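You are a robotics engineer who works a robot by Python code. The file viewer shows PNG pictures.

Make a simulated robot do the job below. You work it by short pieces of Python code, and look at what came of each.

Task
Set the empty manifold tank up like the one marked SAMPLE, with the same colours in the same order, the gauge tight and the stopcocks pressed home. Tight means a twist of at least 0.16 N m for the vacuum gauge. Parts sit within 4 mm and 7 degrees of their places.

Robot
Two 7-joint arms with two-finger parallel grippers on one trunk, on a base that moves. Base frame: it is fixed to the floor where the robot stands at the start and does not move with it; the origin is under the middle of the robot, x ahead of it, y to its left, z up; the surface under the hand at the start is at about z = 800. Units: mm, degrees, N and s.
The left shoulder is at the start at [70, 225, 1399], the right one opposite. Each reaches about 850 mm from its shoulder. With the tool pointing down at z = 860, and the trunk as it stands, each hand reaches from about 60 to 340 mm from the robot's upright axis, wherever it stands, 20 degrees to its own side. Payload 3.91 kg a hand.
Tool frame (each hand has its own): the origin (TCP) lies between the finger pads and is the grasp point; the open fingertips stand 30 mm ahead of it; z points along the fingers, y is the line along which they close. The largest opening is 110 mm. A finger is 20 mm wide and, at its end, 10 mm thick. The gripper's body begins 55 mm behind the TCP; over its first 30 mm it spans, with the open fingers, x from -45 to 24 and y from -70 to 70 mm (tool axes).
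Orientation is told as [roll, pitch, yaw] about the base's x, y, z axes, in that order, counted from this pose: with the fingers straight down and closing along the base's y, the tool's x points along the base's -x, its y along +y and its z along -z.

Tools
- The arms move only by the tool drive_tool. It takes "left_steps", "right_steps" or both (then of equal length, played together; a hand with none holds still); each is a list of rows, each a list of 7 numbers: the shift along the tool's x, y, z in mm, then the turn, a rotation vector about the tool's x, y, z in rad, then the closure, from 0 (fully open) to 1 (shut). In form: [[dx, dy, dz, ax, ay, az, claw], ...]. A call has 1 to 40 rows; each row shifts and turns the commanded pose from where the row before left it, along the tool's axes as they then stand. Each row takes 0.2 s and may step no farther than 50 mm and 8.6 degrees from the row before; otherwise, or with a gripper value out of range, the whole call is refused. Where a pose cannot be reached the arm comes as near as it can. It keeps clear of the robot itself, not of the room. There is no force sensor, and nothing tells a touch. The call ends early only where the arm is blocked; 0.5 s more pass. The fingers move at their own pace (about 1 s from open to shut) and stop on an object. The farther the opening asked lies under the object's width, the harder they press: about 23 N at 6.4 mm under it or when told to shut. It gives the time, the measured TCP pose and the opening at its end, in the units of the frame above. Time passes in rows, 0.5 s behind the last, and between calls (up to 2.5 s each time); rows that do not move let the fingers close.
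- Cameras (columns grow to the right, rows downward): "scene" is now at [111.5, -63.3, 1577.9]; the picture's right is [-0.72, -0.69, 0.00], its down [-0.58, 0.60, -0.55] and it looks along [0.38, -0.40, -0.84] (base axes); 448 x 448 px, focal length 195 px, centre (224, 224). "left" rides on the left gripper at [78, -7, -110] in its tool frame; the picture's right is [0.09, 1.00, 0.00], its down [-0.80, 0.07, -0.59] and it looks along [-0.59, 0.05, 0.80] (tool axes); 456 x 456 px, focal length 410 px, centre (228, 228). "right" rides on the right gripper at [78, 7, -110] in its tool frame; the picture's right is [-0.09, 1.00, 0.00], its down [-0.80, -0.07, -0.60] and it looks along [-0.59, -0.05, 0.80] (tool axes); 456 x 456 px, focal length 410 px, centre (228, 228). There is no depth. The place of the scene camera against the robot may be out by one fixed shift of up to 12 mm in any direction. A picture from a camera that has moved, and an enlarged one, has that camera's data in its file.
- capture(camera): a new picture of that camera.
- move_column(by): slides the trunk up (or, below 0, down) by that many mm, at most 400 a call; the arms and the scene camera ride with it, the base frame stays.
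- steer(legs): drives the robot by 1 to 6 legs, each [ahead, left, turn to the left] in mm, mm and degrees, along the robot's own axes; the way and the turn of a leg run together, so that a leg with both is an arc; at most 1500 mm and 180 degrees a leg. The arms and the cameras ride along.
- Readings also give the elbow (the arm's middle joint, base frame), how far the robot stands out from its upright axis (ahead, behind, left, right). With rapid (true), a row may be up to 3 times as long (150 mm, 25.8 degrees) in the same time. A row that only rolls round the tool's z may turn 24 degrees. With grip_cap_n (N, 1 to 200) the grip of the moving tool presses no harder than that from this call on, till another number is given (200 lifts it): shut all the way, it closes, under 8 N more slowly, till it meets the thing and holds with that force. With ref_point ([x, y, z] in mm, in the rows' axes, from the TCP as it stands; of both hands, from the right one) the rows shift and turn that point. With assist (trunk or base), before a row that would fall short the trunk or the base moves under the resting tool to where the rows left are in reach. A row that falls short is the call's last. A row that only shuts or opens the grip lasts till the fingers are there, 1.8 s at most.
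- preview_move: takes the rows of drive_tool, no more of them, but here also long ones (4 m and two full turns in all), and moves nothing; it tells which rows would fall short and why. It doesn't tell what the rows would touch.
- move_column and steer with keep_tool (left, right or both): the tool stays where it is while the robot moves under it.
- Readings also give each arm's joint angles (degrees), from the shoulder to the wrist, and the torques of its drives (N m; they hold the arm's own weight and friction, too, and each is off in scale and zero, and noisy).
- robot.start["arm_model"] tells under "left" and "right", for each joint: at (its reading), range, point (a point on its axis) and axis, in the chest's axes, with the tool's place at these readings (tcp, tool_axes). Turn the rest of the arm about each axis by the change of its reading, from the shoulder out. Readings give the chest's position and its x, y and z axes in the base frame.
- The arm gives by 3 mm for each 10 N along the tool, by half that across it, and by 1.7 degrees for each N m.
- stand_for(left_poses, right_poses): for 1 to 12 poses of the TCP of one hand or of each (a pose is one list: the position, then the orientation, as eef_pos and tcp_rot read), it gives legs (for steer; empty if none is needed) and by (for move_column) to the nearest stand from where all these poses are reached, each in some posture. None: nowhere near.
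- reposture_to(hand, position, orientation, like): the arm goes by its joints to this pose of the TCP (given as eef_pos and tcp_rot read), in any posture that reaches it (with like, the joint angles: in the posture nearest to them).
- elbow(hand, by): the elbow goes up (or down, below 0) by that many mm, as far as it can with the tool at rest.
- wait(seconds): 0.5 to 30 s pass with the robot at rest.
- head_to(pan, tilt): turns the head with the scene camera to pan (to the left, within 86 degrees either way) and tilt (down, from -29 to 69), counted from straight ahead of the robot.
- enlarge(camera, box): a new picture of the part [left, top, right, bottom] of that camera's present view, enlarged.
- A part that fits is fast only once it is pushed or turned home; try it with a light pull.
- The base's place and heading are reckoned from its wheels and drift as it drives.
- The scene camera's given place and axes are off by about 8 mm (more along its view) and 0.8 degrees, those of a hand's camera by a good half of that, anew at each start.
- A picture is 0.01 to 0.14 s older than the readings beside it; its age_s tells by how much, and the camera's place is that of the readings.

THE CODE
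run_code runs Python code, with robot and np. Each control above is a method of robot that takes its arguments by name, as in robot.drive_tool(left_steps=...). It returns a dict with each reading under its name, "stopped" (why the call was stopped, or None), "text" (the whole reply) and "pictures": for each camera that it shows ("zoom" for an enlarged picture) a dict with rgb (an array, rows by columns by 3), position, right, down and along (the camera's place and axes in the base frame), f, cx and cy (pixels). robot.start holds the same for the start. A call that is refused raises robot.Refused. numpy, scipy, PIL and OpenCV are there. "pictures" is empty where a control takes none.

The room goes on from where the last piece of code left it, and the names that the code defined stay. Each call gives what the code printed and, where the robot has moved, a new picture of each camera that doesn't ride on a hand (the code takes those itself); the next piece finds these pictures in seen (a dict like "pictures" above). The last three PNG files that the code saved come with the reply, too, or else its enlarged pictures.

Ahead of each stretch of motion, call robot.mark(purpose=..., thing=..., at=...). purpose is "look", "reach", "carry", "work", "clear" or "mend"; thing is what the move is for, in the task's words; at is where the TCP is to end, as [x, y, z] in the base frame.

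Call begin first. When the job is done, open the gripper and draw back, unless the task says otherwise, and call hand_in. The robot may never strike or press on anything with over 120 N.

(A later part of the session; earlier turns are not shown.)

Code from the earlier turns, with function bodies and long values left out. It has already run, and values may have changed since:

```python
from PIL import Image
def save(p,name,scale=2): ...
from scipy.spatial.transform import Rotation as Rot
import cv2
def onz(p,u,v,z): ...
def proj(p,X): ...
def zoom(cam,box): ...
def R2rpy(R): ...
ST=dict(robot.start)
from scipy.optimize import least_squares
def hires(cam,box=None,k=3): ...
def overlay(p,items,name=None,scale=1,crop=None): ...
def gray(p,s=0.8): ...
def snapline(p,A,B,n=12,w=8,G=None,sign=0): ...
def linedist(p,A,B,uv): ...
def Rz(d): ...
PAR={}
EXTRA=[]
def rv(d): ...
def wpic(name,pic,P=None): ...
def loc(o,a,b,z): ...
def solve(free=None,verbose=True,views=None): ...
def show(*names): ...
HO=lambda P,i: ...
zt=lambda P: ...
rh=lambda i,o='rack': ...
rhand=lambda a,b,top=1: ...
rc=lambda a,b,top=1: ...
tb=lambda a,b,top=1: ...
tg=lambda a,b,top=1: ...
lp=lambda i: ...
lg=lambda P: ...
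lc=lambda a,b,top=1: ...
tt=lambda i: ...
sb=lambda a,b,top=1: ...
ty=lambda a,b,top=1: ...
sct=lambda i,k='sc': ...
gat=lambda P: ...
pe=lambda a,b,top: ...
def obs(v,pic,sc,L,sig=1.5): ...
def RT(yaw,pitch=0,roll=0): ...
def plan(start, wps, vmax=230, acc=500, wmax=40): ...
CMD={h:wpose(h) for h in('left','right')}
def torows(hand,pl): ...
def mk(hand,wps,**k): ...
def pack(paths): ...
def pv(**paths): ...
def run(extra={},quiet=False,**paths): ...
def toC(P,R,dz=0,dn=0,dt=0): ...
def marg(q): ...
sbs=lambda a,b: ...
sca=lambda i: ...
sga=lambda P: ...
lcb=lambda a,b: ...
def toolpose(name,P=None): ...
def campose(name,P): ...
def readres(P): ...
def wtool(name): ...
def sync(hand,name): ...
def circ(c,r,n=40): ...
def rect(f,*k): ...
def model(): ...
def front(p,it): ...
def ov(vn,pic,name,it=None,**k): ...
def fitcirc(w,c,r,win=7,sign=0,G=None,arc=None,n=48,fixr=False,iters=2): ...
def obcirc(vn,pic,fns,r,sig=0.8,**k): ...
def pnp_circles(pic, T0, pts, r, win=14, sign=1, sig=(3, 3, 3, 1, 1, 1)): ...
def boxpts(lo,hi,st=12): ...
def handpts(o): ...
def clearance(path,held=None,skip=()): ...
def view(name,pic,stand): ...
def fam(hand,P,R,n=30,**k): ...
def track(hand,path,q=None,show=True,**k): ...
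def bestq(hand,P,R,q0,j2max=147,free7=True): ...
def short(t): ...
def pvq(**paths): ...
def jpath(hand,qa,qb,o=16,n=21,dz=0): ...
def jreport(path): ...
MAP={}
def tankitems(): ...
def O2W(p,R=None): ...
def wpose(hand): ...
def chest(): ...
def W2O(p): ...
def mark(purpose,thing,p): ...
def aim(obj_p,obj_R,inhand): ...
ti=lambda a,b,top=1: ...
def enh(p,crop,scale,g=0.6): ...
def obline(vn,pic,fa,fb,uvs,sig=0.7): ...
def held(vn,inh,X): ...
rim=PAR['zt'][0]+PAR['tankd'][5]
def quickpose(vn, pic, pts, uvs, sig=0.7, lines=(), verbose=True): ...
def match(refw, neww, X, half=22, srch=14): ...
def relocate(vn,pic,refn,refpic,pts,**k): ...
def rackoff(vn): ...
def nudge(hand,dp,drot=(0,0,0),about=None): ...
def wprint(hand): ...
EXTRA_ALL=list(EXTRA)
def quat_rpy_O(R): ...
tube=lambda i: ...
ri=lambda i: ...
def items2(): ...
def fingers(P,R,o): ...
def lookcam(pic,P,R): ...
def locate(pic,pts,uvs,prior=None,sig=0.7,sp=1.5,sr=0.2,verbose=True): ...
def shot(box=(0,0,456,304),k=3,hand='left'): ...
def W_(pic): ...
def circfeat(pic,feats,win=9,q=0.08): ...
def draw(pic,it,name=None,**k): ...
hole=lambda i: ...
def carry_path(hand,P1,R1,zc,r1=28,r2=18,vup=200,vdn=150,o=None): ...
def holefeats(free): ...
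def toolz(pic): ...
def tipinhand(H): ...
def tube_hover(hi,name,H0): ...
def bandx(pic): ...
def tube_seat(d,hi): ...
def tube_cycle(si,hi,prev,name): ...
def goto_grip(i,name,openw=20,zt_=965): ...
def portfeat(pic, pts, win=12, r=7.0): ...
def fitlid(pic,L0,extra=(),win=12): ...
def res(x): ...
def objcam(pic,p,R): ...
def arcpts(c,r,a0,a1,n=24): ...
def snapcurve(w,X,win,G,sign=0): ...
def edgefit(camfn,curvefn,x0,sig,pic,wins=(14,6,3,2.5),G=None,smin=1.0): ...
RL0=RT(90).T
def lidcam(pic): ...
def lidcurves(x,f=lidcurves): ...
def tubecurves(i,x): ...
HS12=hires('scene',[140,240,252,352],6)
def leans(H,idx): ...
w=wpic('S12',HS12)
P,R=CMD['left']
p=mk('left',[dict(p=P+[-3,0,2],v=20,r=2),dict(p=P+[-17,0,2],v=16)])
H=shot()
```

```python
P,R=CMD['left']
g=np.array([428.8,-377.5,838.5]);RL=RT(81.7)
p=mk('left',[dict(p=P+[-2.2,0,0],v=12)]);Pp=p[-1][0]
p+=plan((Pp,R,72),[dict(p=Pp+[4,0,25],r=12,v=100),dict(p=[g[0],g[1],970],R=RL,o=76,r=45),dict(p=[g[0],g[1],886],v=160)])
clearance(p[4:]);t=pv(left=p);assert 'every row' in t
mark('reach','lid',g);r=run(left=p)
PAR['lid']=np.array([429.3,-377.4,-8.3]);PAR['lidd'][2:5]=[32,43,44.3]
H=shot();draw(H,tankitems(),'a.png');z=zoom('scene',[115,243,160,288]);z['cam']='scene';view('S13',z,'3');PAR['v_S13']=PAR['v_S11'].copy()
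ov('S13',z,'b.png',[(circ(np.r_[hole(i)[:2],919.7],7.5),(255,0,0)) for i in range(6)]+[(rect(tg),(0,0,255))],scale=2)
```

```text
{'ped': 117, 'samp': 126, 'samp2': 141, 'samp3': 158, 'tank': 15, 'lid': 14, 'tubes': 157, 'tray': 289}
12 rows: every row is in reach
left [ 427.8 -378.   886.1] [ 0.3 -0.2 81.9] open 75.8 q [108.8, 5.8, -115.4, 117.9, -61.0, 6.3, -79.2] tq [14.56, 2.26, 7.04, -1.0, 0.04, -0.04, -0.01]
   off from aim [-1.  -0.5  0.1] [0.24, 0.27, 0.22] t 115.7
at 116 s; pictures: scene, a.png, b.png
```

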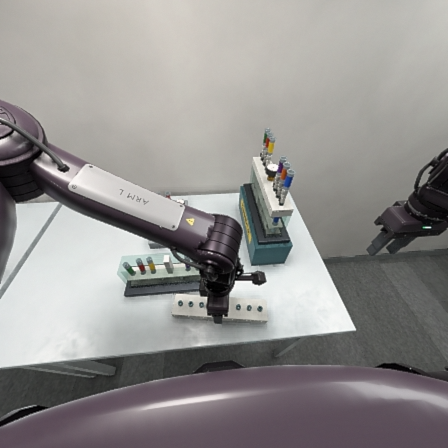

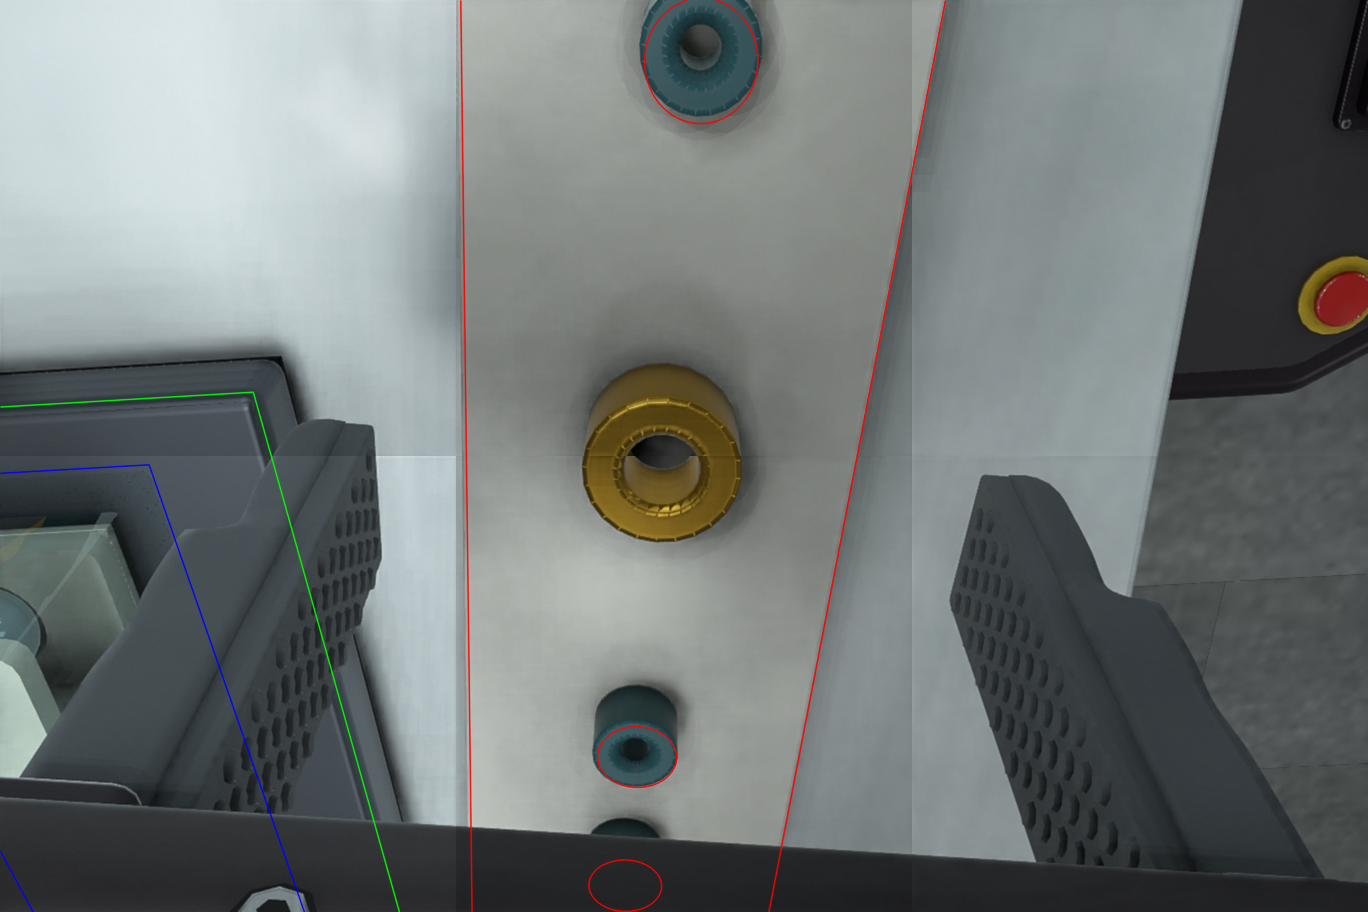

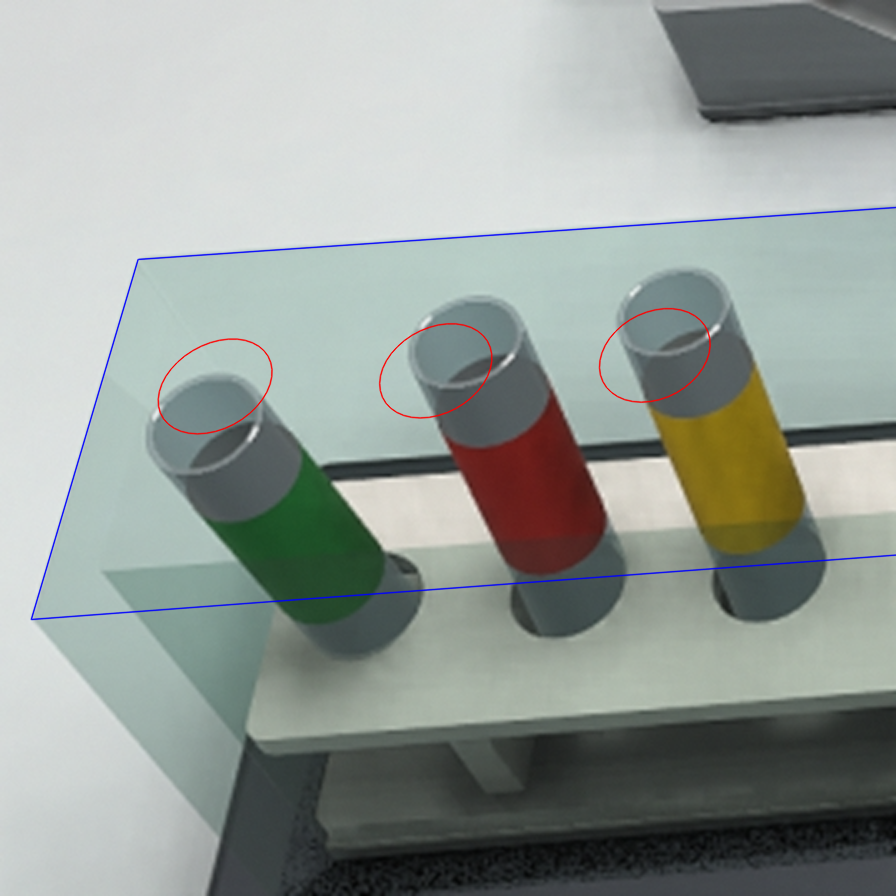

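```python
g=np.array([429.8,-378.0,838.5]);RL=RT(81.6,0,0)
p=mk('left',[dict(p=g,R=RL,o=70,v=100)]);p+=[(g,RL,0)]
r=run(left=p);assert not r['stopped']
H=shot([76,0,380,304]);H_lid4=H
x0=np.array([0,0,7,0,0,0,11,12]);cf=lambda x:lidcurves(x)
LX,sd=edgefit(lidcam(H),cf,x0,np.array([4,.4,2,.1,.1,.3,1,1]),H,wins=(30,14,6,3));print(LX.round(2).tolist(),sd.round(2).tolist())
overlay(lidcam(H)(LX),[(X,(255,0,0)) for X,s in lidcurves(LX)],'a.png')
```

```text
left [ 430.  -379.3  838. ] [ 0.1  0.  81.9] open 57.9 q [103.1, 3.2, -120.4, 113.9, -57.8, 0.6, -81.3] tq [14.13, 1.57, 6.46, -0.39, 0.09, 0.05, -0.01]
   off from aim [ 0.2 -1.3 -0.5] [0.01, 0.1, 0.32] t 118.0
edge px [0.17, 0.3, 0.19, 0.22, 0.18, 0.65]
[-0.43, 0.17, 6.92, 0.12, -1.4, 0.3, 11.54, 12.23] [0.03, 0.04, 0.1, 0.13, 0.16, 0.05, 0.2, 0.1]
at 118 s; pictures: scene, a.png
```

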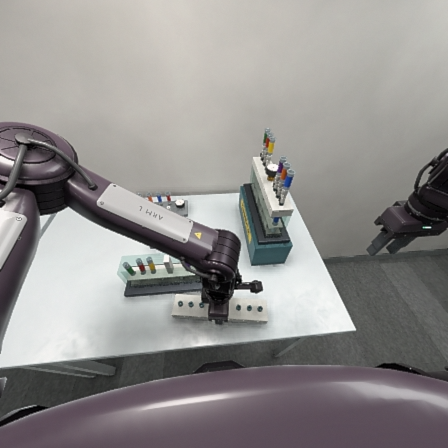

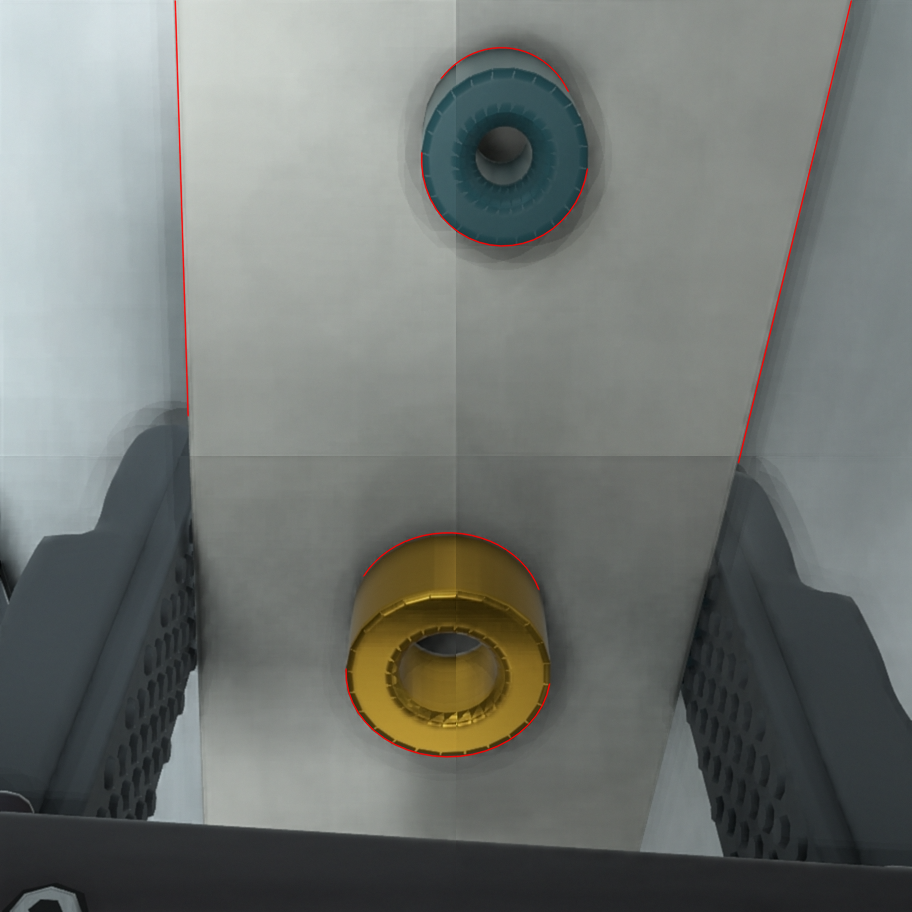

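```python
def lidcurves(x):
    hp,hb,rp,rb,hw=x[6:11];ln=lambda a,b0,b1:np.c_[np.full(20,a),np.linspace(b0,b1,20),np.zeros(20)]
    return [(arcpts([0,-52,hp-0.3],rp,0,180),1),(arcpts([0,-52,0],rp,215,325),1),(arcpts([0,0,hb-0.3],rb,0,180),1),(arcpts([0,0,0],rb,205,335),1),(ln(hw,-66,-22),0),(ln(-hw,-66,-22),0)]
x0=np.array([-0.4,0,7,0,0,0,11.5,12,6.97,10.95,29])
LX,sd=edgefit(lidcam(H),lidcurves,x0,np.array([4,.4,2,.05,.02,.3,1,1,.2,.2,.5]),H,wins=(8,5,3));print(LX.round(2).tolist(),sd.round(2).tolist())
lidh=(LX[:3],rv([0,0,LX[5]])@RL0);T=PAR['tank']
P1,R1_=aim([T[0],T[1],rim+32+4],Rz(T[2]),lidh);print(P1,R2rpy(R1_))
P,R=CMD['left']
p=mk('left',[dict(p=[P[0],P[1],978],r=45,v=170),dict(p=[P1[0],P1[1],978],R=R1_,r=8),dict(p=P1,v=60)],vmax=200)
lidpts=boxpts([-133,-29,-5],[133,29,39],8);clearance(p[:-3],lidpts,skip=['lid','tubes']);t=pv(left=p+plan((P1,R1_,0),[dict(p=P1-[0,0,14])]));assert 'every row' in t
```

```text
edge px [0.25, 0.88, 0.18, 0.54, 0.49, 0.14]
[0.52, 0.08, 5.38, 0.02, -0.0, 0.2, 11.65, 11.83, 6.19, 10.21, 28.34] [0.11, 0.04, 0.35, 0.07, 0.02, 0.05, 0.41, 0.37, 0.06, 0.09, 0.09]
[ 541.3 -236.5  950.8] [ 0.   0.  90.5]
{'ped': 89, 'samp': 97, 'samp2': 118, 'samp3': 148, 'tank': 7, 'tray': 256}
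14 rows: every row is in reach
at 118 s; pictures: scene
```

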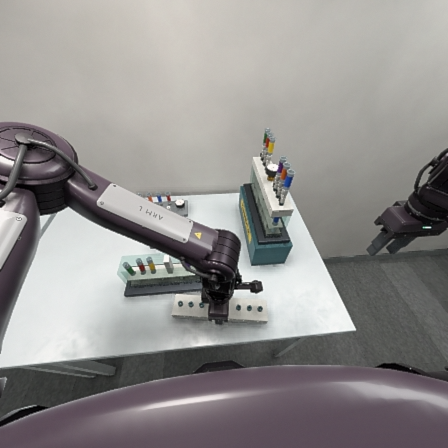

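```python
def lidcurves(x):
    hp,hb,rp,rb,hw=x[6:11];ln=lambda a,b0,b1:np.c_[np.full(20,a),np.linspace(b0,b1,20),np.zeros(20)]
    return [(arcpts([0,-52,hp-0.3],rp,0,180),-1),(arcpts([0,-52,0],rp,215,325),-1),(arcpts([0,0,hb-0.3],rb,0,180),-1),(arcpts([0,0,0],rb,205,335),-1),(ln(hw,-66,-22),0),(ln(-hw,-66,-22),0)]
LX,sd=edgefit(lidcam(H),lidcurves,x0,np.array([4,.4,2,.05,.02,.3,1,1,.2,.2,.5]),H,wins=(8,5,3));print(LX.round(2).tolist(),sd.round(2).tolist())
assert abs(LX[8]-7)<0.3
lidh=(LX[:3],rv([0,0,LX[5]])@RL0);hl=838.2-LX[2]-PAR['zt'][0];print('lid height',hl)
P1,R1_=aim([T[0],T[1],rim+hl+4],Rz(T[2]),lidh);print(P1,R2rpy(R1_))
p=mk('left',[dict(p=[P[0],P[1],982],r=35,v=170),dict(p=[P1[0],P1[1],982],R=R1_,r=8),dict(p=P1,v=60)],vmax=200)
clearance(p[:-4],lidpts,skip=['lid','tubes'])
mark('carry','lid',P1-[0,0,12]);r=run(left=p)
H=shot();H_lid5=H;draw(H,[(rect(tg),(0,0,255)),(rect(tg,0),(0,0,255)),(rect(tb),(0,255,0)),(rect(sb),(0,255,0))],'a.png')
HS14=hires('scene',[108,220,232,344],7.2);save(HS14,'b.png',1.4);view('S14',HS14,'3')
```

```text
edge px [0.21, 0.27, 0.23, 0.31, 0.4, 0.23]
[-0.22, 0.14, 6.69, 0.51, -0.0, 0.28, 9.9, 12.1, 7.0, 10.97, 28.68] [0.14, 0.04, 0.31, 0.19, 0.02, 0.06, 0.59, 0.3, 0.09, 0.08, 0.08]
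lid height 32.409044702309416
[ 541.4 -237.3  952.5] [ 0.   0.  90.6]
{'ped': 91, 'samp': 98, 'samp2': 117, 'samp3': 146, 'tank': 7, 'tray': 266}
left [ 543.5 -237.2  950.5] [ 0.3 -0.1 90.5] open 57.9 q [119.5, 31.8, -121.7, 113.7, -66.3, 16.7, -101.4] tq [17.17, -0.02, 8.48, -2.76, 0.03, 0.01, 0.02]
   off from aim [ 2.1  0.1 -2. ] [0.1, 0.3, -0.1] t 121.1
at 121 s; pictures: scene, a.png, b.png
```

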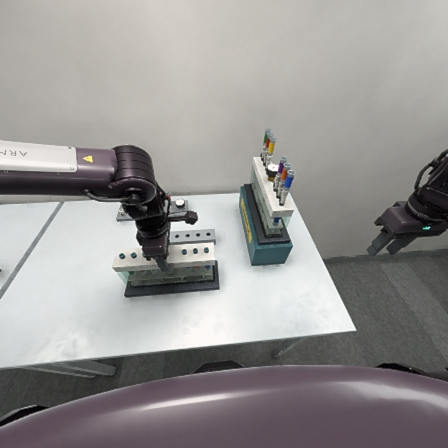

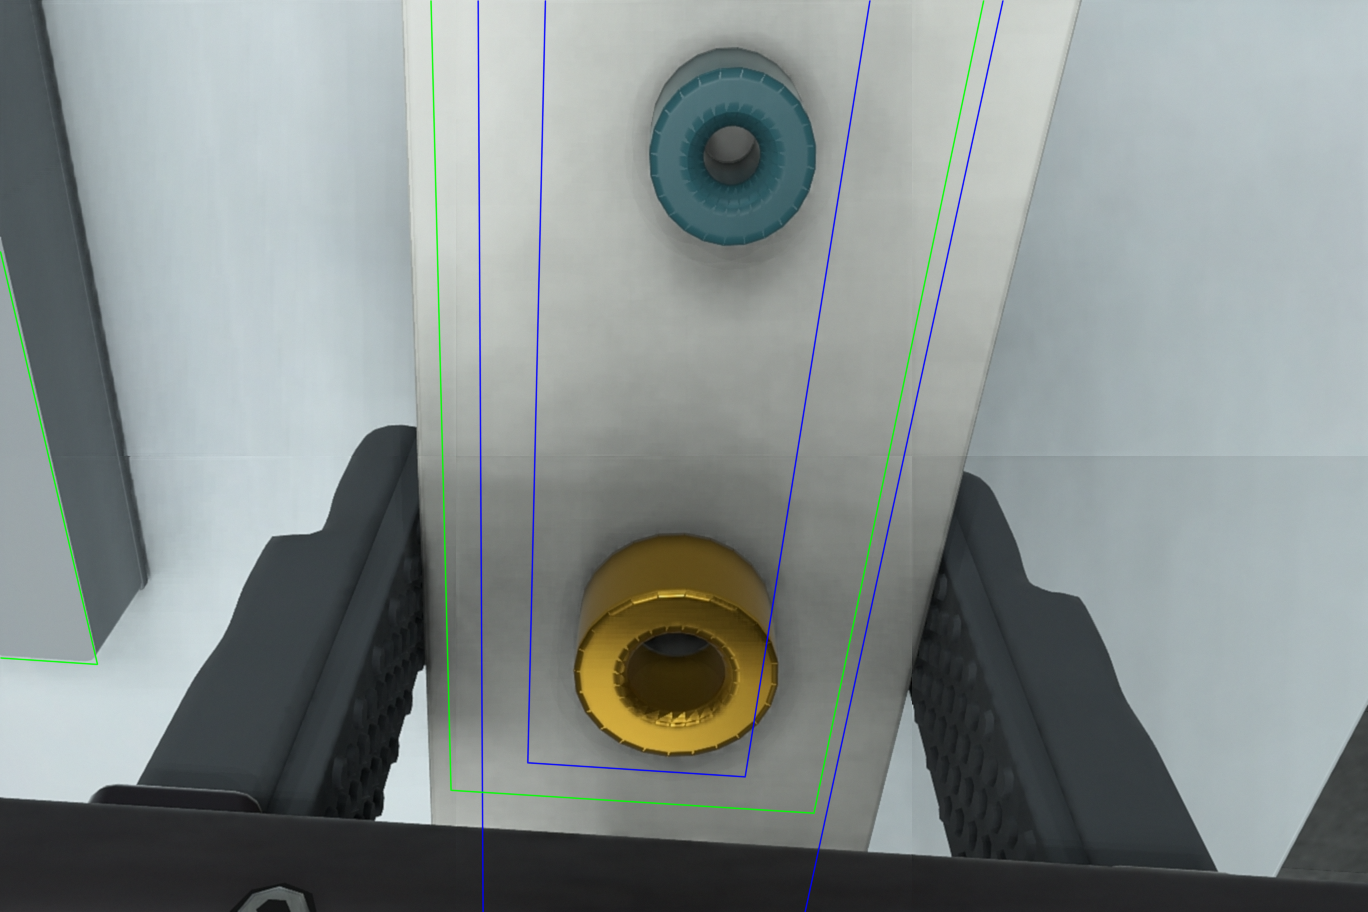

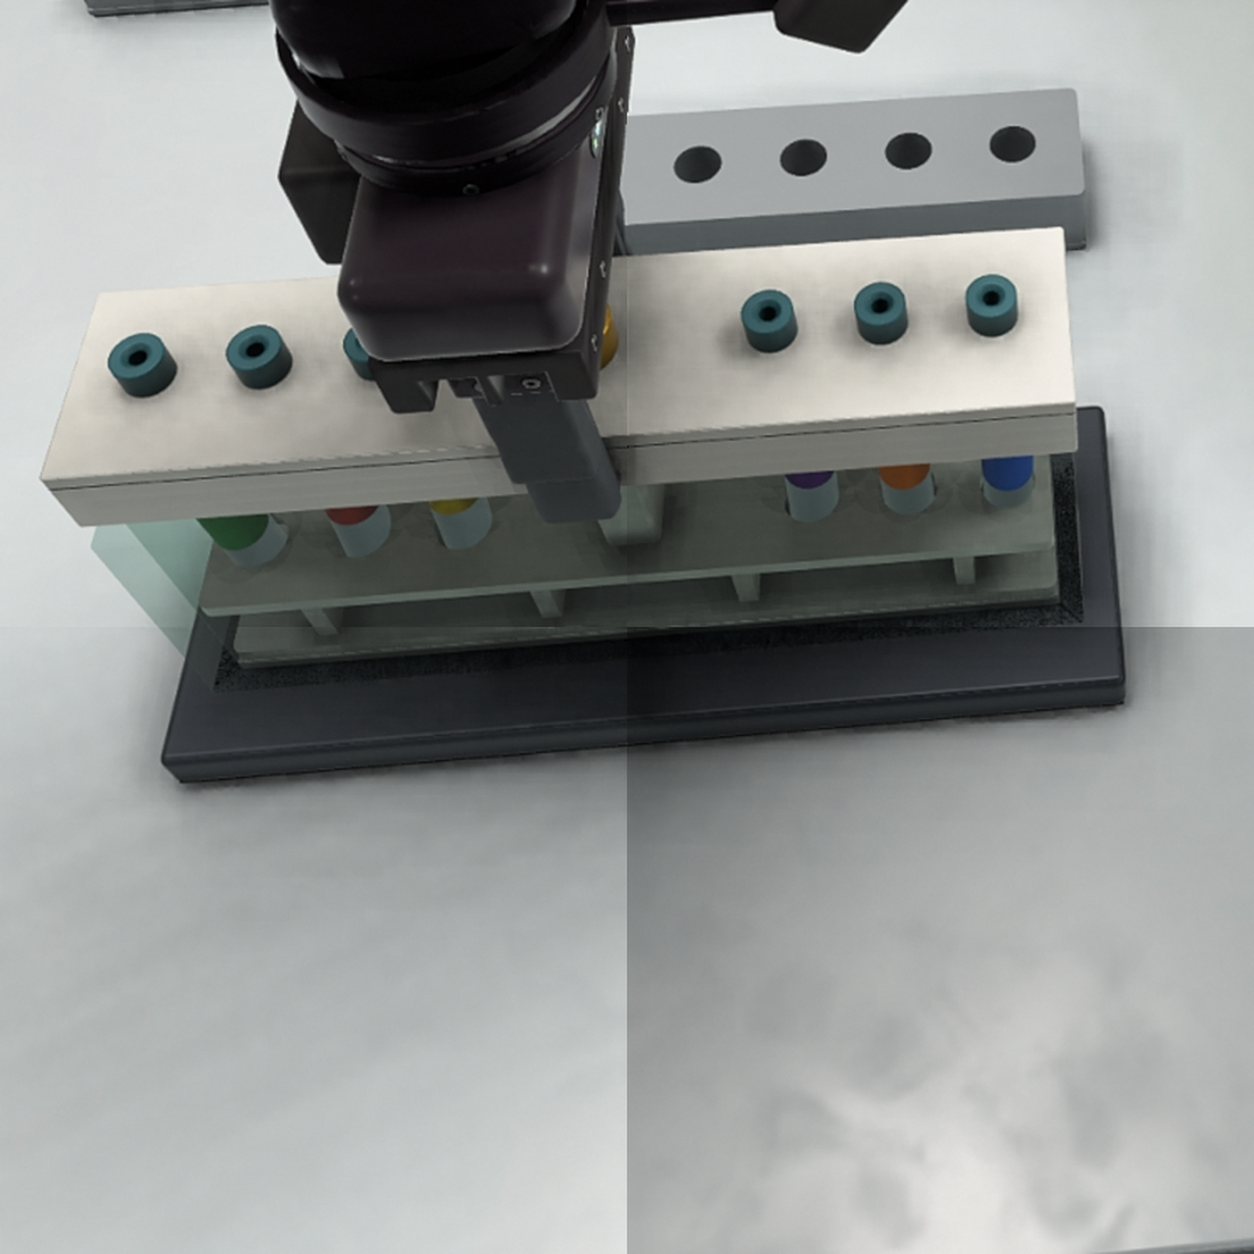

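```python
LXn,_=edgefit(lidcam(H),lidcurves,LX,np.array([1,.4,1,.05,.5,.3,.01,.01,.01,.01,.01]),H,wins=(8,5,3));print('in hand change',(LXn-LX)[:6].round(2).tolist())
sh=lambda i:(lambda P:loc(P['stand'],0,(2.5-i)*P['standd'][0],zt(P)+P['standd'][4]))
def lid_state(H,HS,vn,lidpix,worldpix,sc,stand_corner):
    w=W_(H);G=gray(H);A,B=sb(-1,1)(PAR),sb(-1,-1)(PAR)
    e1,s1=snapline(w,A+(B-A)*0.06,A+(B-A)*0.45,14,10,G)
    P0,R0_=H['w0'];d={k:H[k] for k in('f','cx','cy','cam')}
    def res(x):
        Pt,Rt=P0+x[:3],rv(x[3:6])@R0_;wc=lookcam(d,Pt,Rt);Pp=dict(PAR);Pp['v_'+vn]=x[6:12];ws=wpic(vn,HS,Pp)
        L=lambda X:Pt+Rt@(lidh[0]+lidh[1]@np.array(X,float))
        return np.concatenate([linedist(wc,A,B,e1)/3,(proj(wc,[sb(-1,1)(PAR),sb(-1,1,0)(PAR)])-stand_corner).ravel()/2.5,
            (proj(ws,[L(X) for X,uv in lidpix])*sc-[uv for X,uv in lidpix]).ravel()/1.5,(proj(ws,[X for X,uv in worldpix])*sc-[uv for X,uv in worldpix]).ravel()/1.5,x[:3]/0.9,x[3:6]/0.15,x[6:9]/1.5,x[9:12]/0.15])
    s=least_squares(res,np.zeros(12),loss='soft_l1',f_scale=1.5);x=s.x;PAR['v_'+vn]=x[6:12]
    Pt,Rt=P0+x[:3],rv(x[3:6])@R0_;c=Pt+Rt@lidh[0];print(np.round(s.fun,1));print('sd',np.sqrt(np.diag(np.linalg.inv(s.jac.T@s.jac)))[:6].round(2).tolist())
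    print('tool',Pt,'lid offset',(c[:2]-T[:2]).round(2).tolist(),'top over rim',round(c[2]-rim,1),'turn',np.degrees(Rot.from_matrix(Rt@lidh[1]@Rz(T[2]).T).as_rotvec()).round(2).tolist());H['w']=(Pt,Rt)
hw,hL=28.7,132.8
lidpix=[([hw,hL,0],(98,294)),([hw,-hL,0],(1062,227)),([-hw,-hL,0],(1075,402)),([-hw,hL,0],(40,480)),([-hw,hL,-24],(82,526)),([-hw,-hL,-24],(1078,451))]+[([0,b,10],uv) for b,uv in((112,(138,356)),(82,(256,348)),(-52,(768,311)),(-82,(880,304)),(-112,(991,296)))]
worldpix=[(f(PAR),uv) for f,uv in((tg(-1,1),(90,546)),(tg(-1,1,0),(214,690)),(tg(-1,-1,0),(1083,620)),(tb(-1,1),(161,762)),(tb(-1,-1),(1125,682)),(tb(1,-1),(1102,406)),(tb(-1,1,0),(181,783)),(tb(-1,-1,0),(1125,704)),(sh(5),(1013,144)),(sh(4),(908,150)),(sh(3),(803,157)),(sh(2),(697,164)),(sb(1,-1),(1077,88)),(sb(-1,-1),(1086,193)))]
lid_state(H,HS14,'S14',lidpix,worldpix,1.4,[(96,661),(148,584)])
```

```text
edge px [0.24, 0.27, 0.2, 0.21, 0.18, 0.16]
in hand change [-0.04, -0.01, 0.06, 0.01, -0.17, 0.01]
[ 0.4  0.4  0.4  0.4  0.3  0.3  0.3  0.3  0.3  0.3  0.3 -4.1 -2.4  2.1  0.6  1.1  0.6  0.   0.9 -0.5  0.6  0.2  0.3 -0.   0.1 -0.4 -2.8 -1.2 -0.4
 -2.2 -0.4  0.6 -0.8  0.4 -0.1  0.8  0.   0.2  0.3  0.3  0.6  1.7  0.4  1.8  0.6  1.6 -0.4 -0.6 -0.3 -0.6  0.5 -0.3 -0.7 -1.1 -0.2 -1.2 -0.5 -0.2
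  0.4  0.4  0.7  0.3  1.2  0.2 -0.3 -0.1 -0.6  0.1  0.2 -0.5 -0.3 -0.1 -1.   1.8 -0.6  0.4  0.6  0.5  0.3 -0. ]
sd [0.39, 0.3, 0.56, 0.11, 0.1, 0.1]
tool [ 543.7 -237.6  950.3] lid offset [2.3, -0.33] top over rim 34.1 turn [0.09, 0.16, 0.17]
at 121 s; pictures: none, as the robot has not moved
```

```python
P1,R1_=nudge('left',[-2.4,0.3,0],[-0.05,-0.1,-0.15])
r=run(left=[(P1,R1_,0),(P1-[0,0,1],R1_,0),(P1-[0,0,3],R1_,0),(P1-[0,0,5.5],R1_,0)])
H=shot();HS15=hires('scene',[108,220,232,282],7.2);save(HS15,'b.png',1.4)
```

```text
left [ 541.8 -239.   948.1] [ 0.1  0.1 90.5] open 57.9 q [119.0, 31.8, -121.7, 114.3, -66.0, 15.9, -101.0] tq [15.63, -0.97, 7.67, -2.6, 0.08, 0.32, 0.02]
   off from aim [ 2.7 -2.   1.1] [-0.05, 0.2, 0.05] t 122.4
at 122 s; pictures: scene, b.png
```

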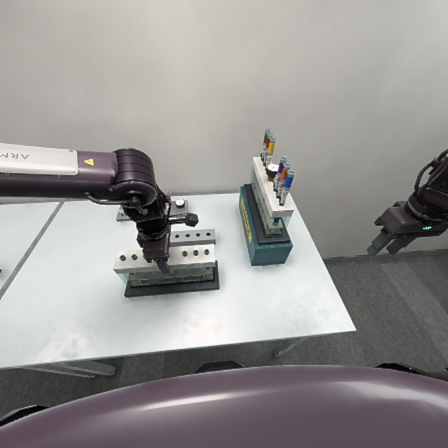

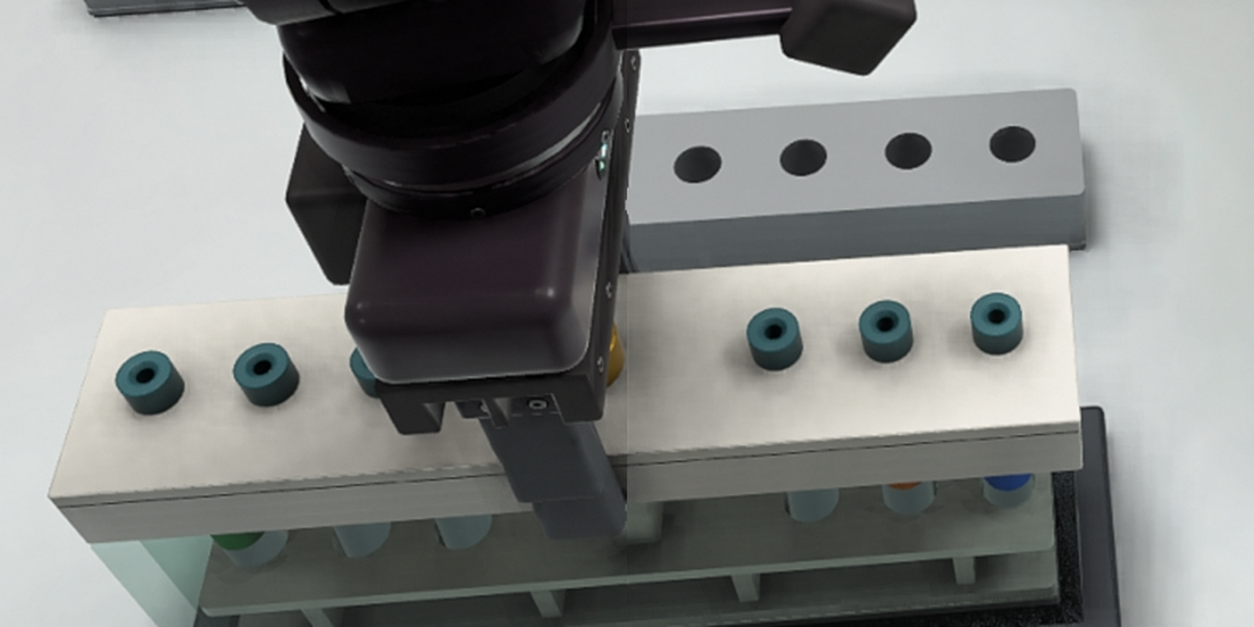

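```python
view('S15',HS15,'3')
def retrack(HSref,HSnew,pix,sc,half=14,srch=22):
    out=[];f=lambda a:cv2.GaussianBlur(a.astype(np.float32),(0,0),0.8)
    for X,uv in pix:
        x0,y0=int(round(uv[0]/sc)),int(round(uv[1]/sc));m=half+srch;Hh,Wd=HSnew['rgb'].shape[:2]
        A=np.pad(HSref['rgb'],((m,m),(m,m),(0,0)),'edge');B=np.pad(HSnew['rgb'],((m,m),(m,m),(0,0)),'edge')
        if y0>Hh-half: continue
        r=cv2.matchTemplate(f(B[y0:y0+2*m,x0:x0+2*m]),f(A[y0+srch:y0+srch+2*half,x0+srch:x0+srch+2*half]),cv2.TM_CCOEFF_NORMED)
        j,i=np.unravel_index(r.argmax(),r.shape)
        if r.max()<0.85 or not(0<i<2*srch and 0<j<2*srch): continue
        dx=0.5*(r[j,i-1]-r[j,i+1])/(r[j,i-1]-2*r[j,i]+r[j,i+1]);dy=0.5*(r[j-1,i]-r[j+1,i])/(r[j-1,i]-2*r[j,i]+r[j+1,i])
        out.append((X,np.array(uv)+sc*np.array([i-srch+dx,j-srch+dy])))
    return out
def lidcheck(H,HS,vn):
    lp2=retrack(HS14,HS,lidpix[6:]+lidpix[:1],1.4,srch=17 if False else 30);wp2=retrack(HS14,HS,worldpix,1.4,srch=5)
    sc2=[uv for X,uv in retrack(H_lid5,H,[(0,(96,661)),(1,(148,584))],1,half=18,srch=25)];print(len(lp2),len(wp2),sc2)
    lid_state(H,HS,vn,lp2,wp2,1.4,sc2)
lidcheck(H,HS15,'S15')
```

```text
6 7 [array([ 78.4, 676.4]), array([133. , 596.5])]
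[-0.1 -0.2 -0.2 -0.2 -0.3 -0.3 -0.4 -0.5 -0.5  2.   4.8 -0.7  1.4  4.9  1.1  0.5  0.9 -0.  -0.7  0.2 -0.8  0.2 -0.1  0.   0.2 -0.6  0.5 -0.6  0.3
 -0.5  0.3  0.  -0.5 -0.   0.3  0.6  0.6  0.4  1.   0.3 -0.3 -0.1 -0.7  0.3 -1.2  0.1 -1.3  0.1 -0.5  1.4  0.   0.3  1.   0.5  0.8  0.2]
sd [0.55, 0.39, 0.84, 0.12, 0.12, 0.13]
tool [ 540.7 -238.9  947. ] lid offset [-0.75, -1.62] top over rim 30.8 turn [-0.09, 0.02, 0.11]
at 122 s; pictures: none, as the robot has not moved
```

```python
P1,R1_=nudge('left',[0.4,1.0,1.0]);P2,_=nudge('left',[0.8,1.8,0.5])
r=run(left=[(P1,R1_,0),(P2,R1_,0),(P2-[0,0,1.5],R1_,0)])
H=shot();HS15=hires('scene',[108,220,232,282],7.2);save(HS15,'b.png',1.4);view('S16',HS15,'3');lidcheck(H,HS15,'S16')
```

```text
left [ 541.7 -236.6  948.2] [ 0.2 -0.2 90.6] open 57.9 q [118.9, 31.9, -121.8, 114.2, -66.1, 15.9, -101.1] tq [15.48, -1.05, 7.78, -2.04, 0.09, 0.36, 0.05]
   off from aim [ 1.8 -1.5  2.2] [0.25, 0.3, 0.15] t 123.3
6 7 [array([ 76. , 670.6]), array([130.7, 590.7])]
[-0.  -0.1 -0.1 -0.2 -0.2 -0.3 -0.3 -0.4  1.9  4.  -0.3 -0.7  0.4  5.4  1.1  0.4  0.9 -0.3 -0.6  0.1 -0.8  0.1 -0.1  0.2  0.2 -0.5  0.4 -0.4  0.1
 -0.6  0.5 -0.1 -0.5 -0.1  0.2  0.6  0.6  0.4  1.1  0.4 -0.3 -0.2 -0.7  0.3 -0.7 -0.9 -2.  -0.4 -0.4  1.2 -0.1  0.3  1.   0.5  0.8 -0. ]
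sd [0.55, 0.41, 0.9, 0.12, 0.11, 0.13]
tool [ 541.1 -237.4  946.4] lid offset [-0.38, -0.14] top over rim 30.3 turn [0.14, 0.15, 0.18]
at 123 s; pictures: scene, b.png
```

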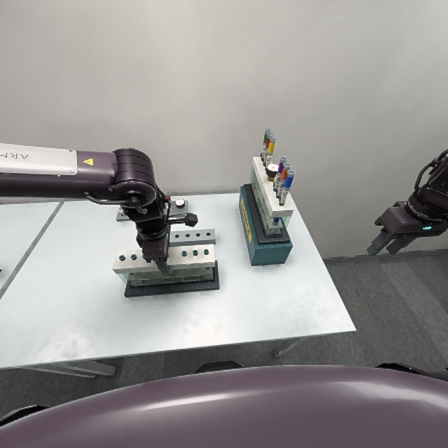

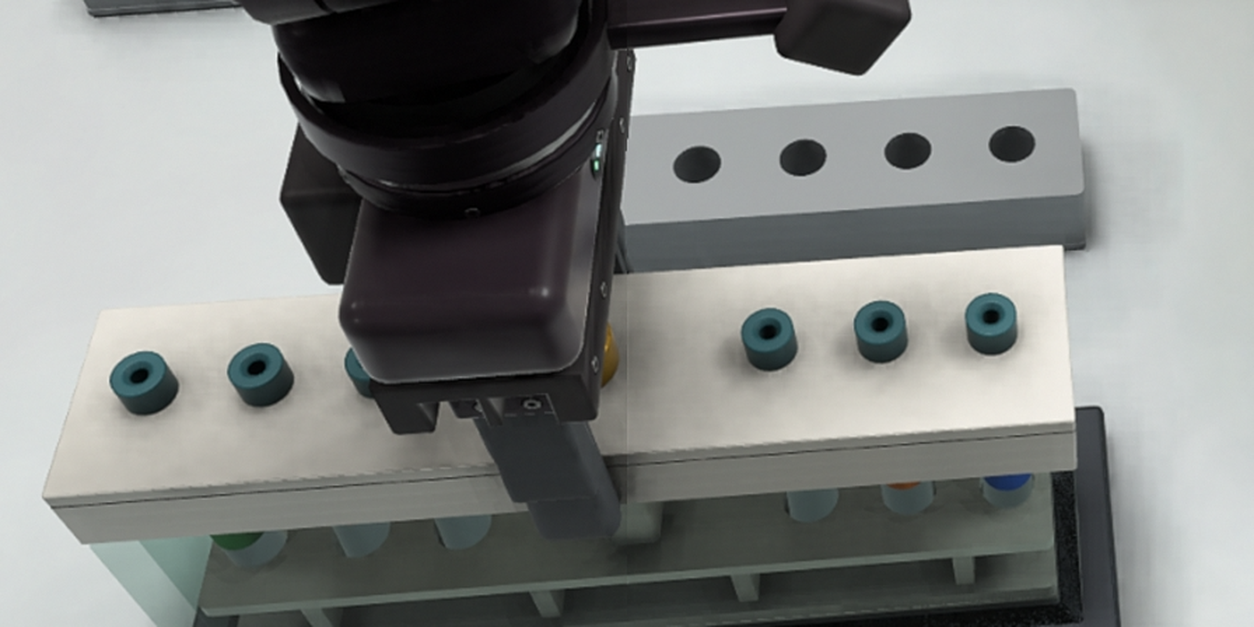

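```python
z=zoom('scene',[104,258,134,288]);z['cam']='scene';w=wpic('S16',z)
c=tg(-1,1)(PAR);print('glass corner',proj(w,c)*2,'per mm n,t,z',[((proj(w,c+d)-proj(w,c))*2).round(2).tolist() for d in np.eye(3)])
save(z,'a.png',2)
z2=zoom('scene',[200,252,230,282]);z2['cam']='scene';save(z2,'b.png',2);w2=wpic('S16',z2)
c2=tg(-1,-1)(PAR);print('right corner',proj(w2,c2)*2,[((proj(w2,c2+d)-proj(w2,c2))*2).round(2).tolist() for d in np.eye(3)])
```

```text
glass corner [[386.4 492.8]] per mm n,t,z [[[3.03, -10.13]], [[-11.38, 0.8]], [[-4.42, -5.12]]]
right corner [[440.2 451.3]] [[[-0.57, -9.52]], [[-10.64, 0.75]], [[-0.25, -5.25]]]
at 123 s; pictures: a.png, b.png
```

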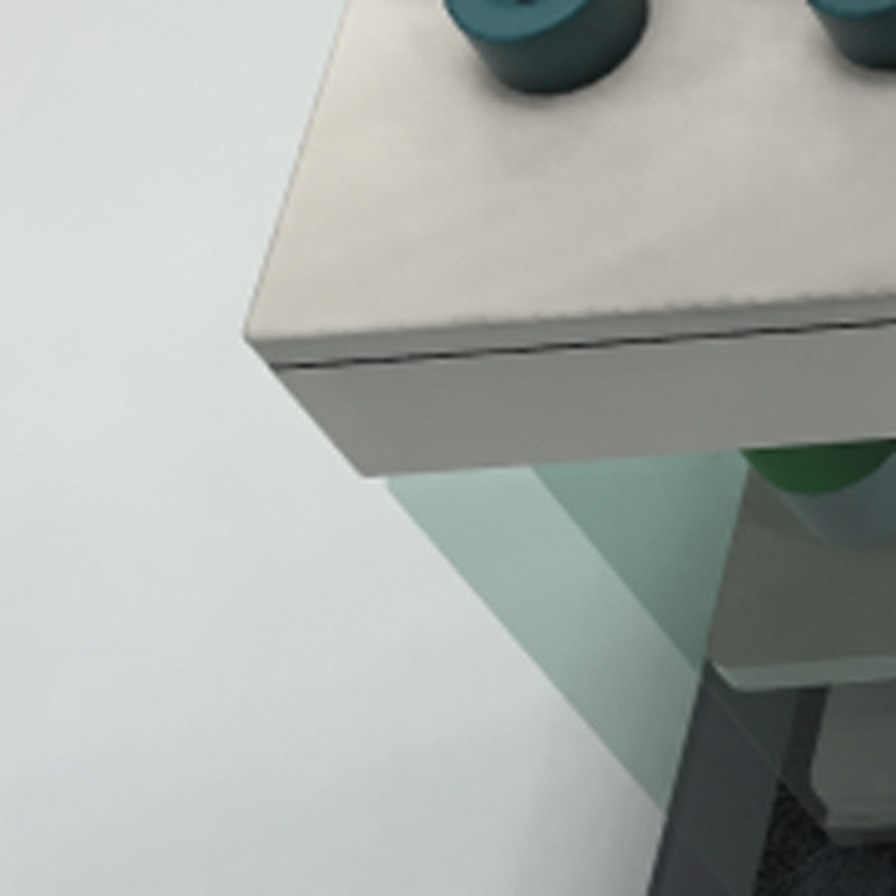

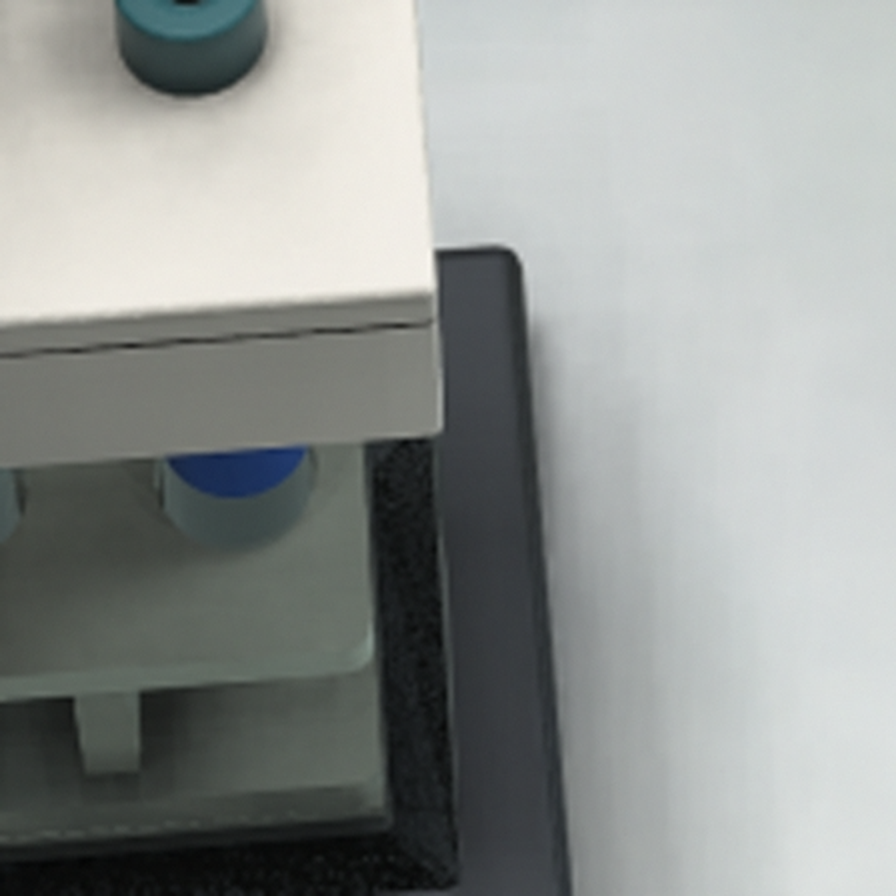

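```python
P0_,R0_=CMD['left']
r=run(left=[(P0_+[0.9,0.2,0],R0_,0),(P0_+[1.7,0.3,-0.3],R0_,0),(P0_+[2.4,0.3,-0.8],R0_,0)])
z=zoom('scene',[104,258,134,288]);save(z,'a.png',1.5)
z2=zoom('scene',[200,252,230,282]);save(z2,'b.png',1.5)
```

```text
left [ 542.8 -235.8  943.6] [ 0.3 -0.1 90.6] open 57.9 q [118.6, 32.0, -122.0, 113.9, -65.8, 15.6, -101.4] tq [16.41, 0.2, 7.58, -2.95, -0.37, -0.14, -0.06]
   off from aim [ 0.6 -1.  -1.6] [0.15, 0.4, 0.15] t 124.6
at 125 s; pictures: scene, a.png, b.png
```

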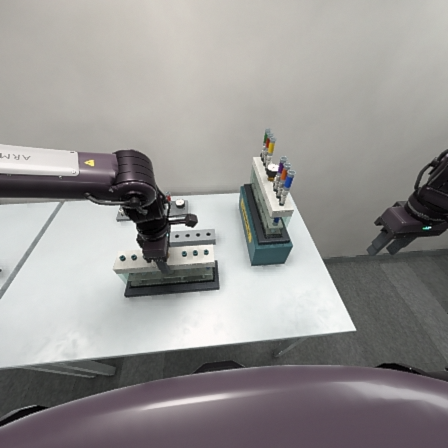

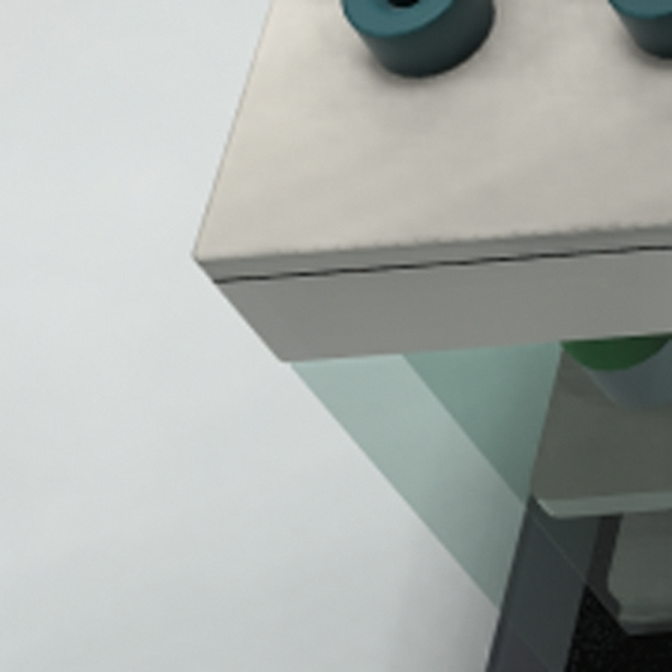

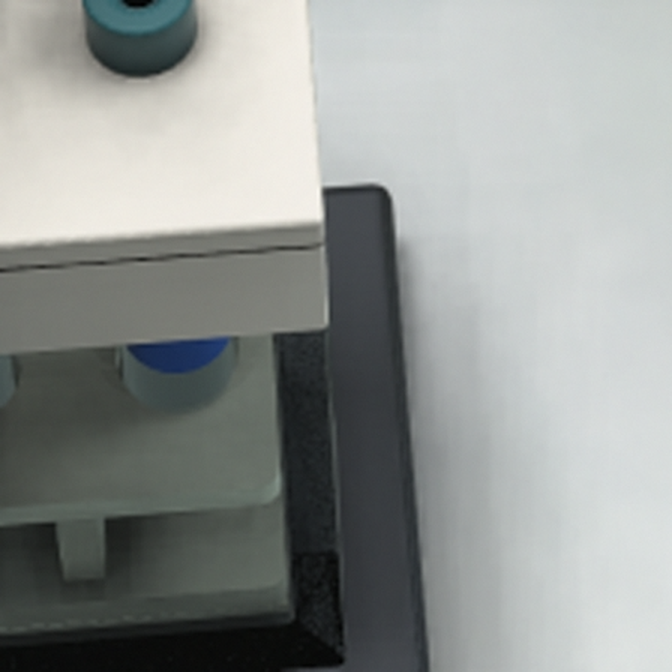

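```python
P0_,R0_=CMD['left']
r=run(left=[(P0_+[0,0,-2],R0_,0),(P0_+[-0.2,0,-4],R0_,0),(P0_+[-0.2,0,-5.5],R0_,0)])
z=zoom('scene',[104,258,134,288]);z2=zoom('scene',[200,252,230,282])
Image.fromarray(cv2.resize(np.hstack([z['rgb'],z2['rgb']]),None,fx=1.5,fy=1.5,interpolation=cv2.INTER_CUBIC)).save('a.png')
H=shot([76,0,380,304]);LXn,_=edgefit(lidcam(H),lidcurves,LX,np.array([1,.4,1,.05,.5,.3,.01,.01,.01,.01,.01]),H,wins=(8,5,3));print('in hand change',(LXn-LX)[:6].round(2).tolist())
```

```text
left [ 542.7 -236.   943.1] [ 0.   0.  90.5] open 57.9 q [118.2, 31.8, -122.1, 113.8, -65.6, 15.2, -101.4] tq [13.16, -0.66, 5.92, -1.7, -0.2, 0.4, 0.04]
   off from aim [ 0.7 -1.2  3.4] [0.05, 0.1, 0.05] t 125.3
edge px [0.23, 0.27, 0.14, 0.24, 0.17, 0.17]
in hand change [-0.07, -0.01, 0.08, -0.01, -0.17, -0.01]
at 125 s; pictures: scene, a.png
```

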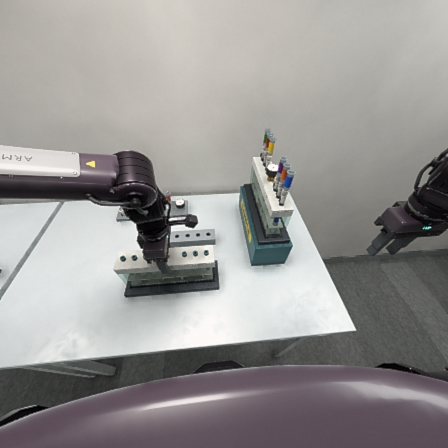

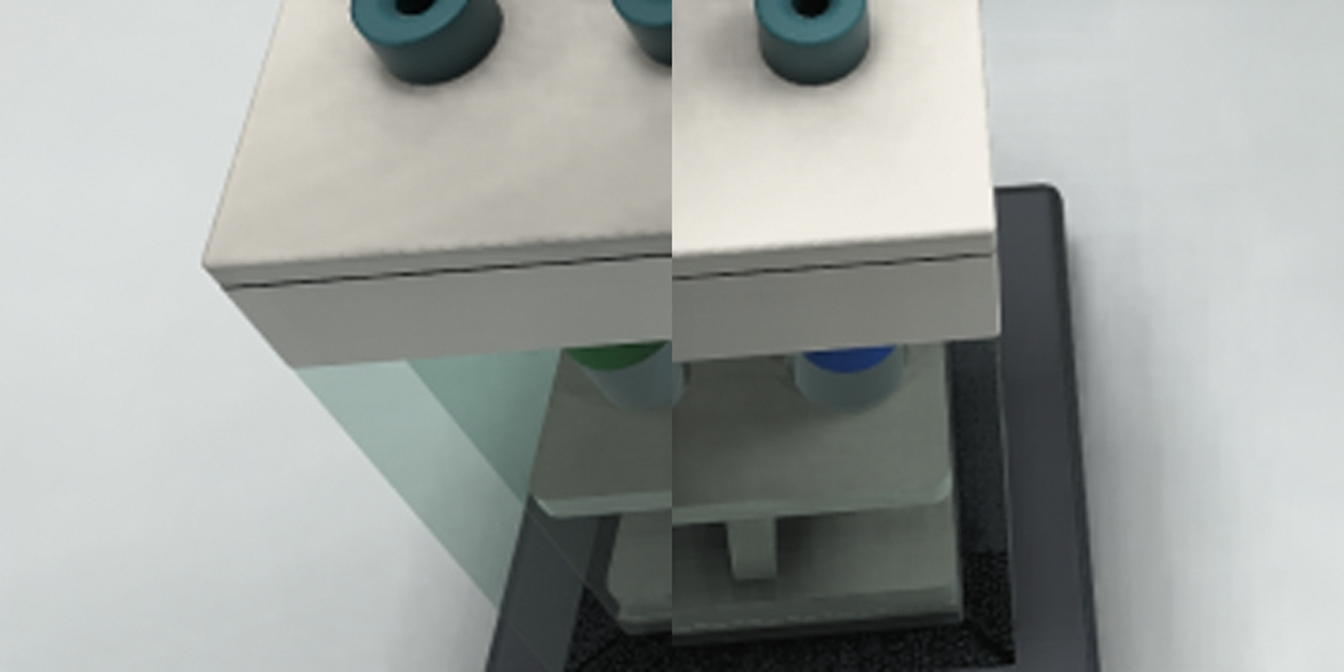

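```python
scp=lambda i:sct(i)(PAR);cap_=lambda i:sct(i,'ca')(PAR)
print([scp(i) for i in(0,5)],[cap_(i) for i in(0,5)],gat(PAR))
poses=np.array([[*scp(0)[:2],849],[*scp(5)[:2],849],[*cap_(0)[:2],882],[*cap_(5)[:2],882],[*cap_(0)[:2],925],[*cap_(5)[:2],925],[*gat(PAR)[:2],855],[541,-125,985],[541,-349,985],[541,-125,1068],[541,-349,1068],[541,-237,992]])
best=[]
for nr in range(205,266,5):
  for tr in range(-380,-219,20):
    for hd in(-15,-10,-5,0,5,10,15):
      for cz in(1170,1200,1230,1260,1290):
        X=(poses-[nr+1,tr-3,cz])@Rz(hd);X[:,1]*=-1;m=MAP['C'](X);best.append((m.min(),nr,tr,hd,cz,m))
best.sort(key=lambda b:-b[0])
for b in best[:8]: print(b[1:5],b[5].round())
for b in [b for b in best if b[4]==1200][:4]: print(b[1:5],b[5].round())
print(ST['robot x, y, heading'],O2W([*ST['robot x, y, heading'][:2],0]),chest()[0])
```

```text
[array([835.6,  -6. , 837.4]), array([ 841. , -195.5,  837.4])] [array([880.6,  -5. , 877.5]), array([ 886.1, -194.5,  877.5])] [ 865.4 -241.2  842.6]
(210, -220, -10, 1200) [21. 20. 17.  8. 15.  8.  7.  5. 23.  6. 25. 17.]
(225, -320, 0, 1200) [20. 20. 10.  6.  9.  7.  8.  5. 22.  5. 24. 11.]
(215, -260, -5, 1200) [20. 20. 14.  5. 13.  6.  4.  5. 24.  6. 26. 15.]
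(225, -240, -5, 1200) [21. 20. 17.  8. 15.  9.  6.  4. 21.  5. 23. 16.]
(220, -240, -5, 1170) [19. 19. 15.  5. 12.  4.  4.  5. 22.  8. 24. 17.]
(225, -340, 0, 1200) [20. 20.  7.  8.  6.  8. 12.  4. 21.  4. 22.  9.]
(230, -220, -5, 1170) [20. 20. 16.  6. 14.  6.  5.  4. 19.  7. 21. 18.]
(240, -260, 0, 1200) [21. 20. 17.  4. 15.  6.  6.  4. 20.  5. 22. 15.]
(210, -220, -10, 1200) [21. 20. 17.  8. 15.  8.  7.  5. 23.  6. 25. 17.]
(225, -320, 0, 1200) [20. 20. 10.  6.  9.  7.  8.  5. 22.  5. 24. 11.]
(215, -260, -5, 1200) [20. 20. 14.  5. 13.  6.  4.  5. 24.  6. 26. 15.]
(225, -240, -5, 1200) [21. 20. 17.  8. 15.  9.  6.  4. 21.  5. 23. 16.]
[13.3, -384.8, -14.3] [ 113.1 -366.1    0. ] [ 115.8 -369.6 1197.8]
at 125 s; pictures: none, as the robot has not moved
```

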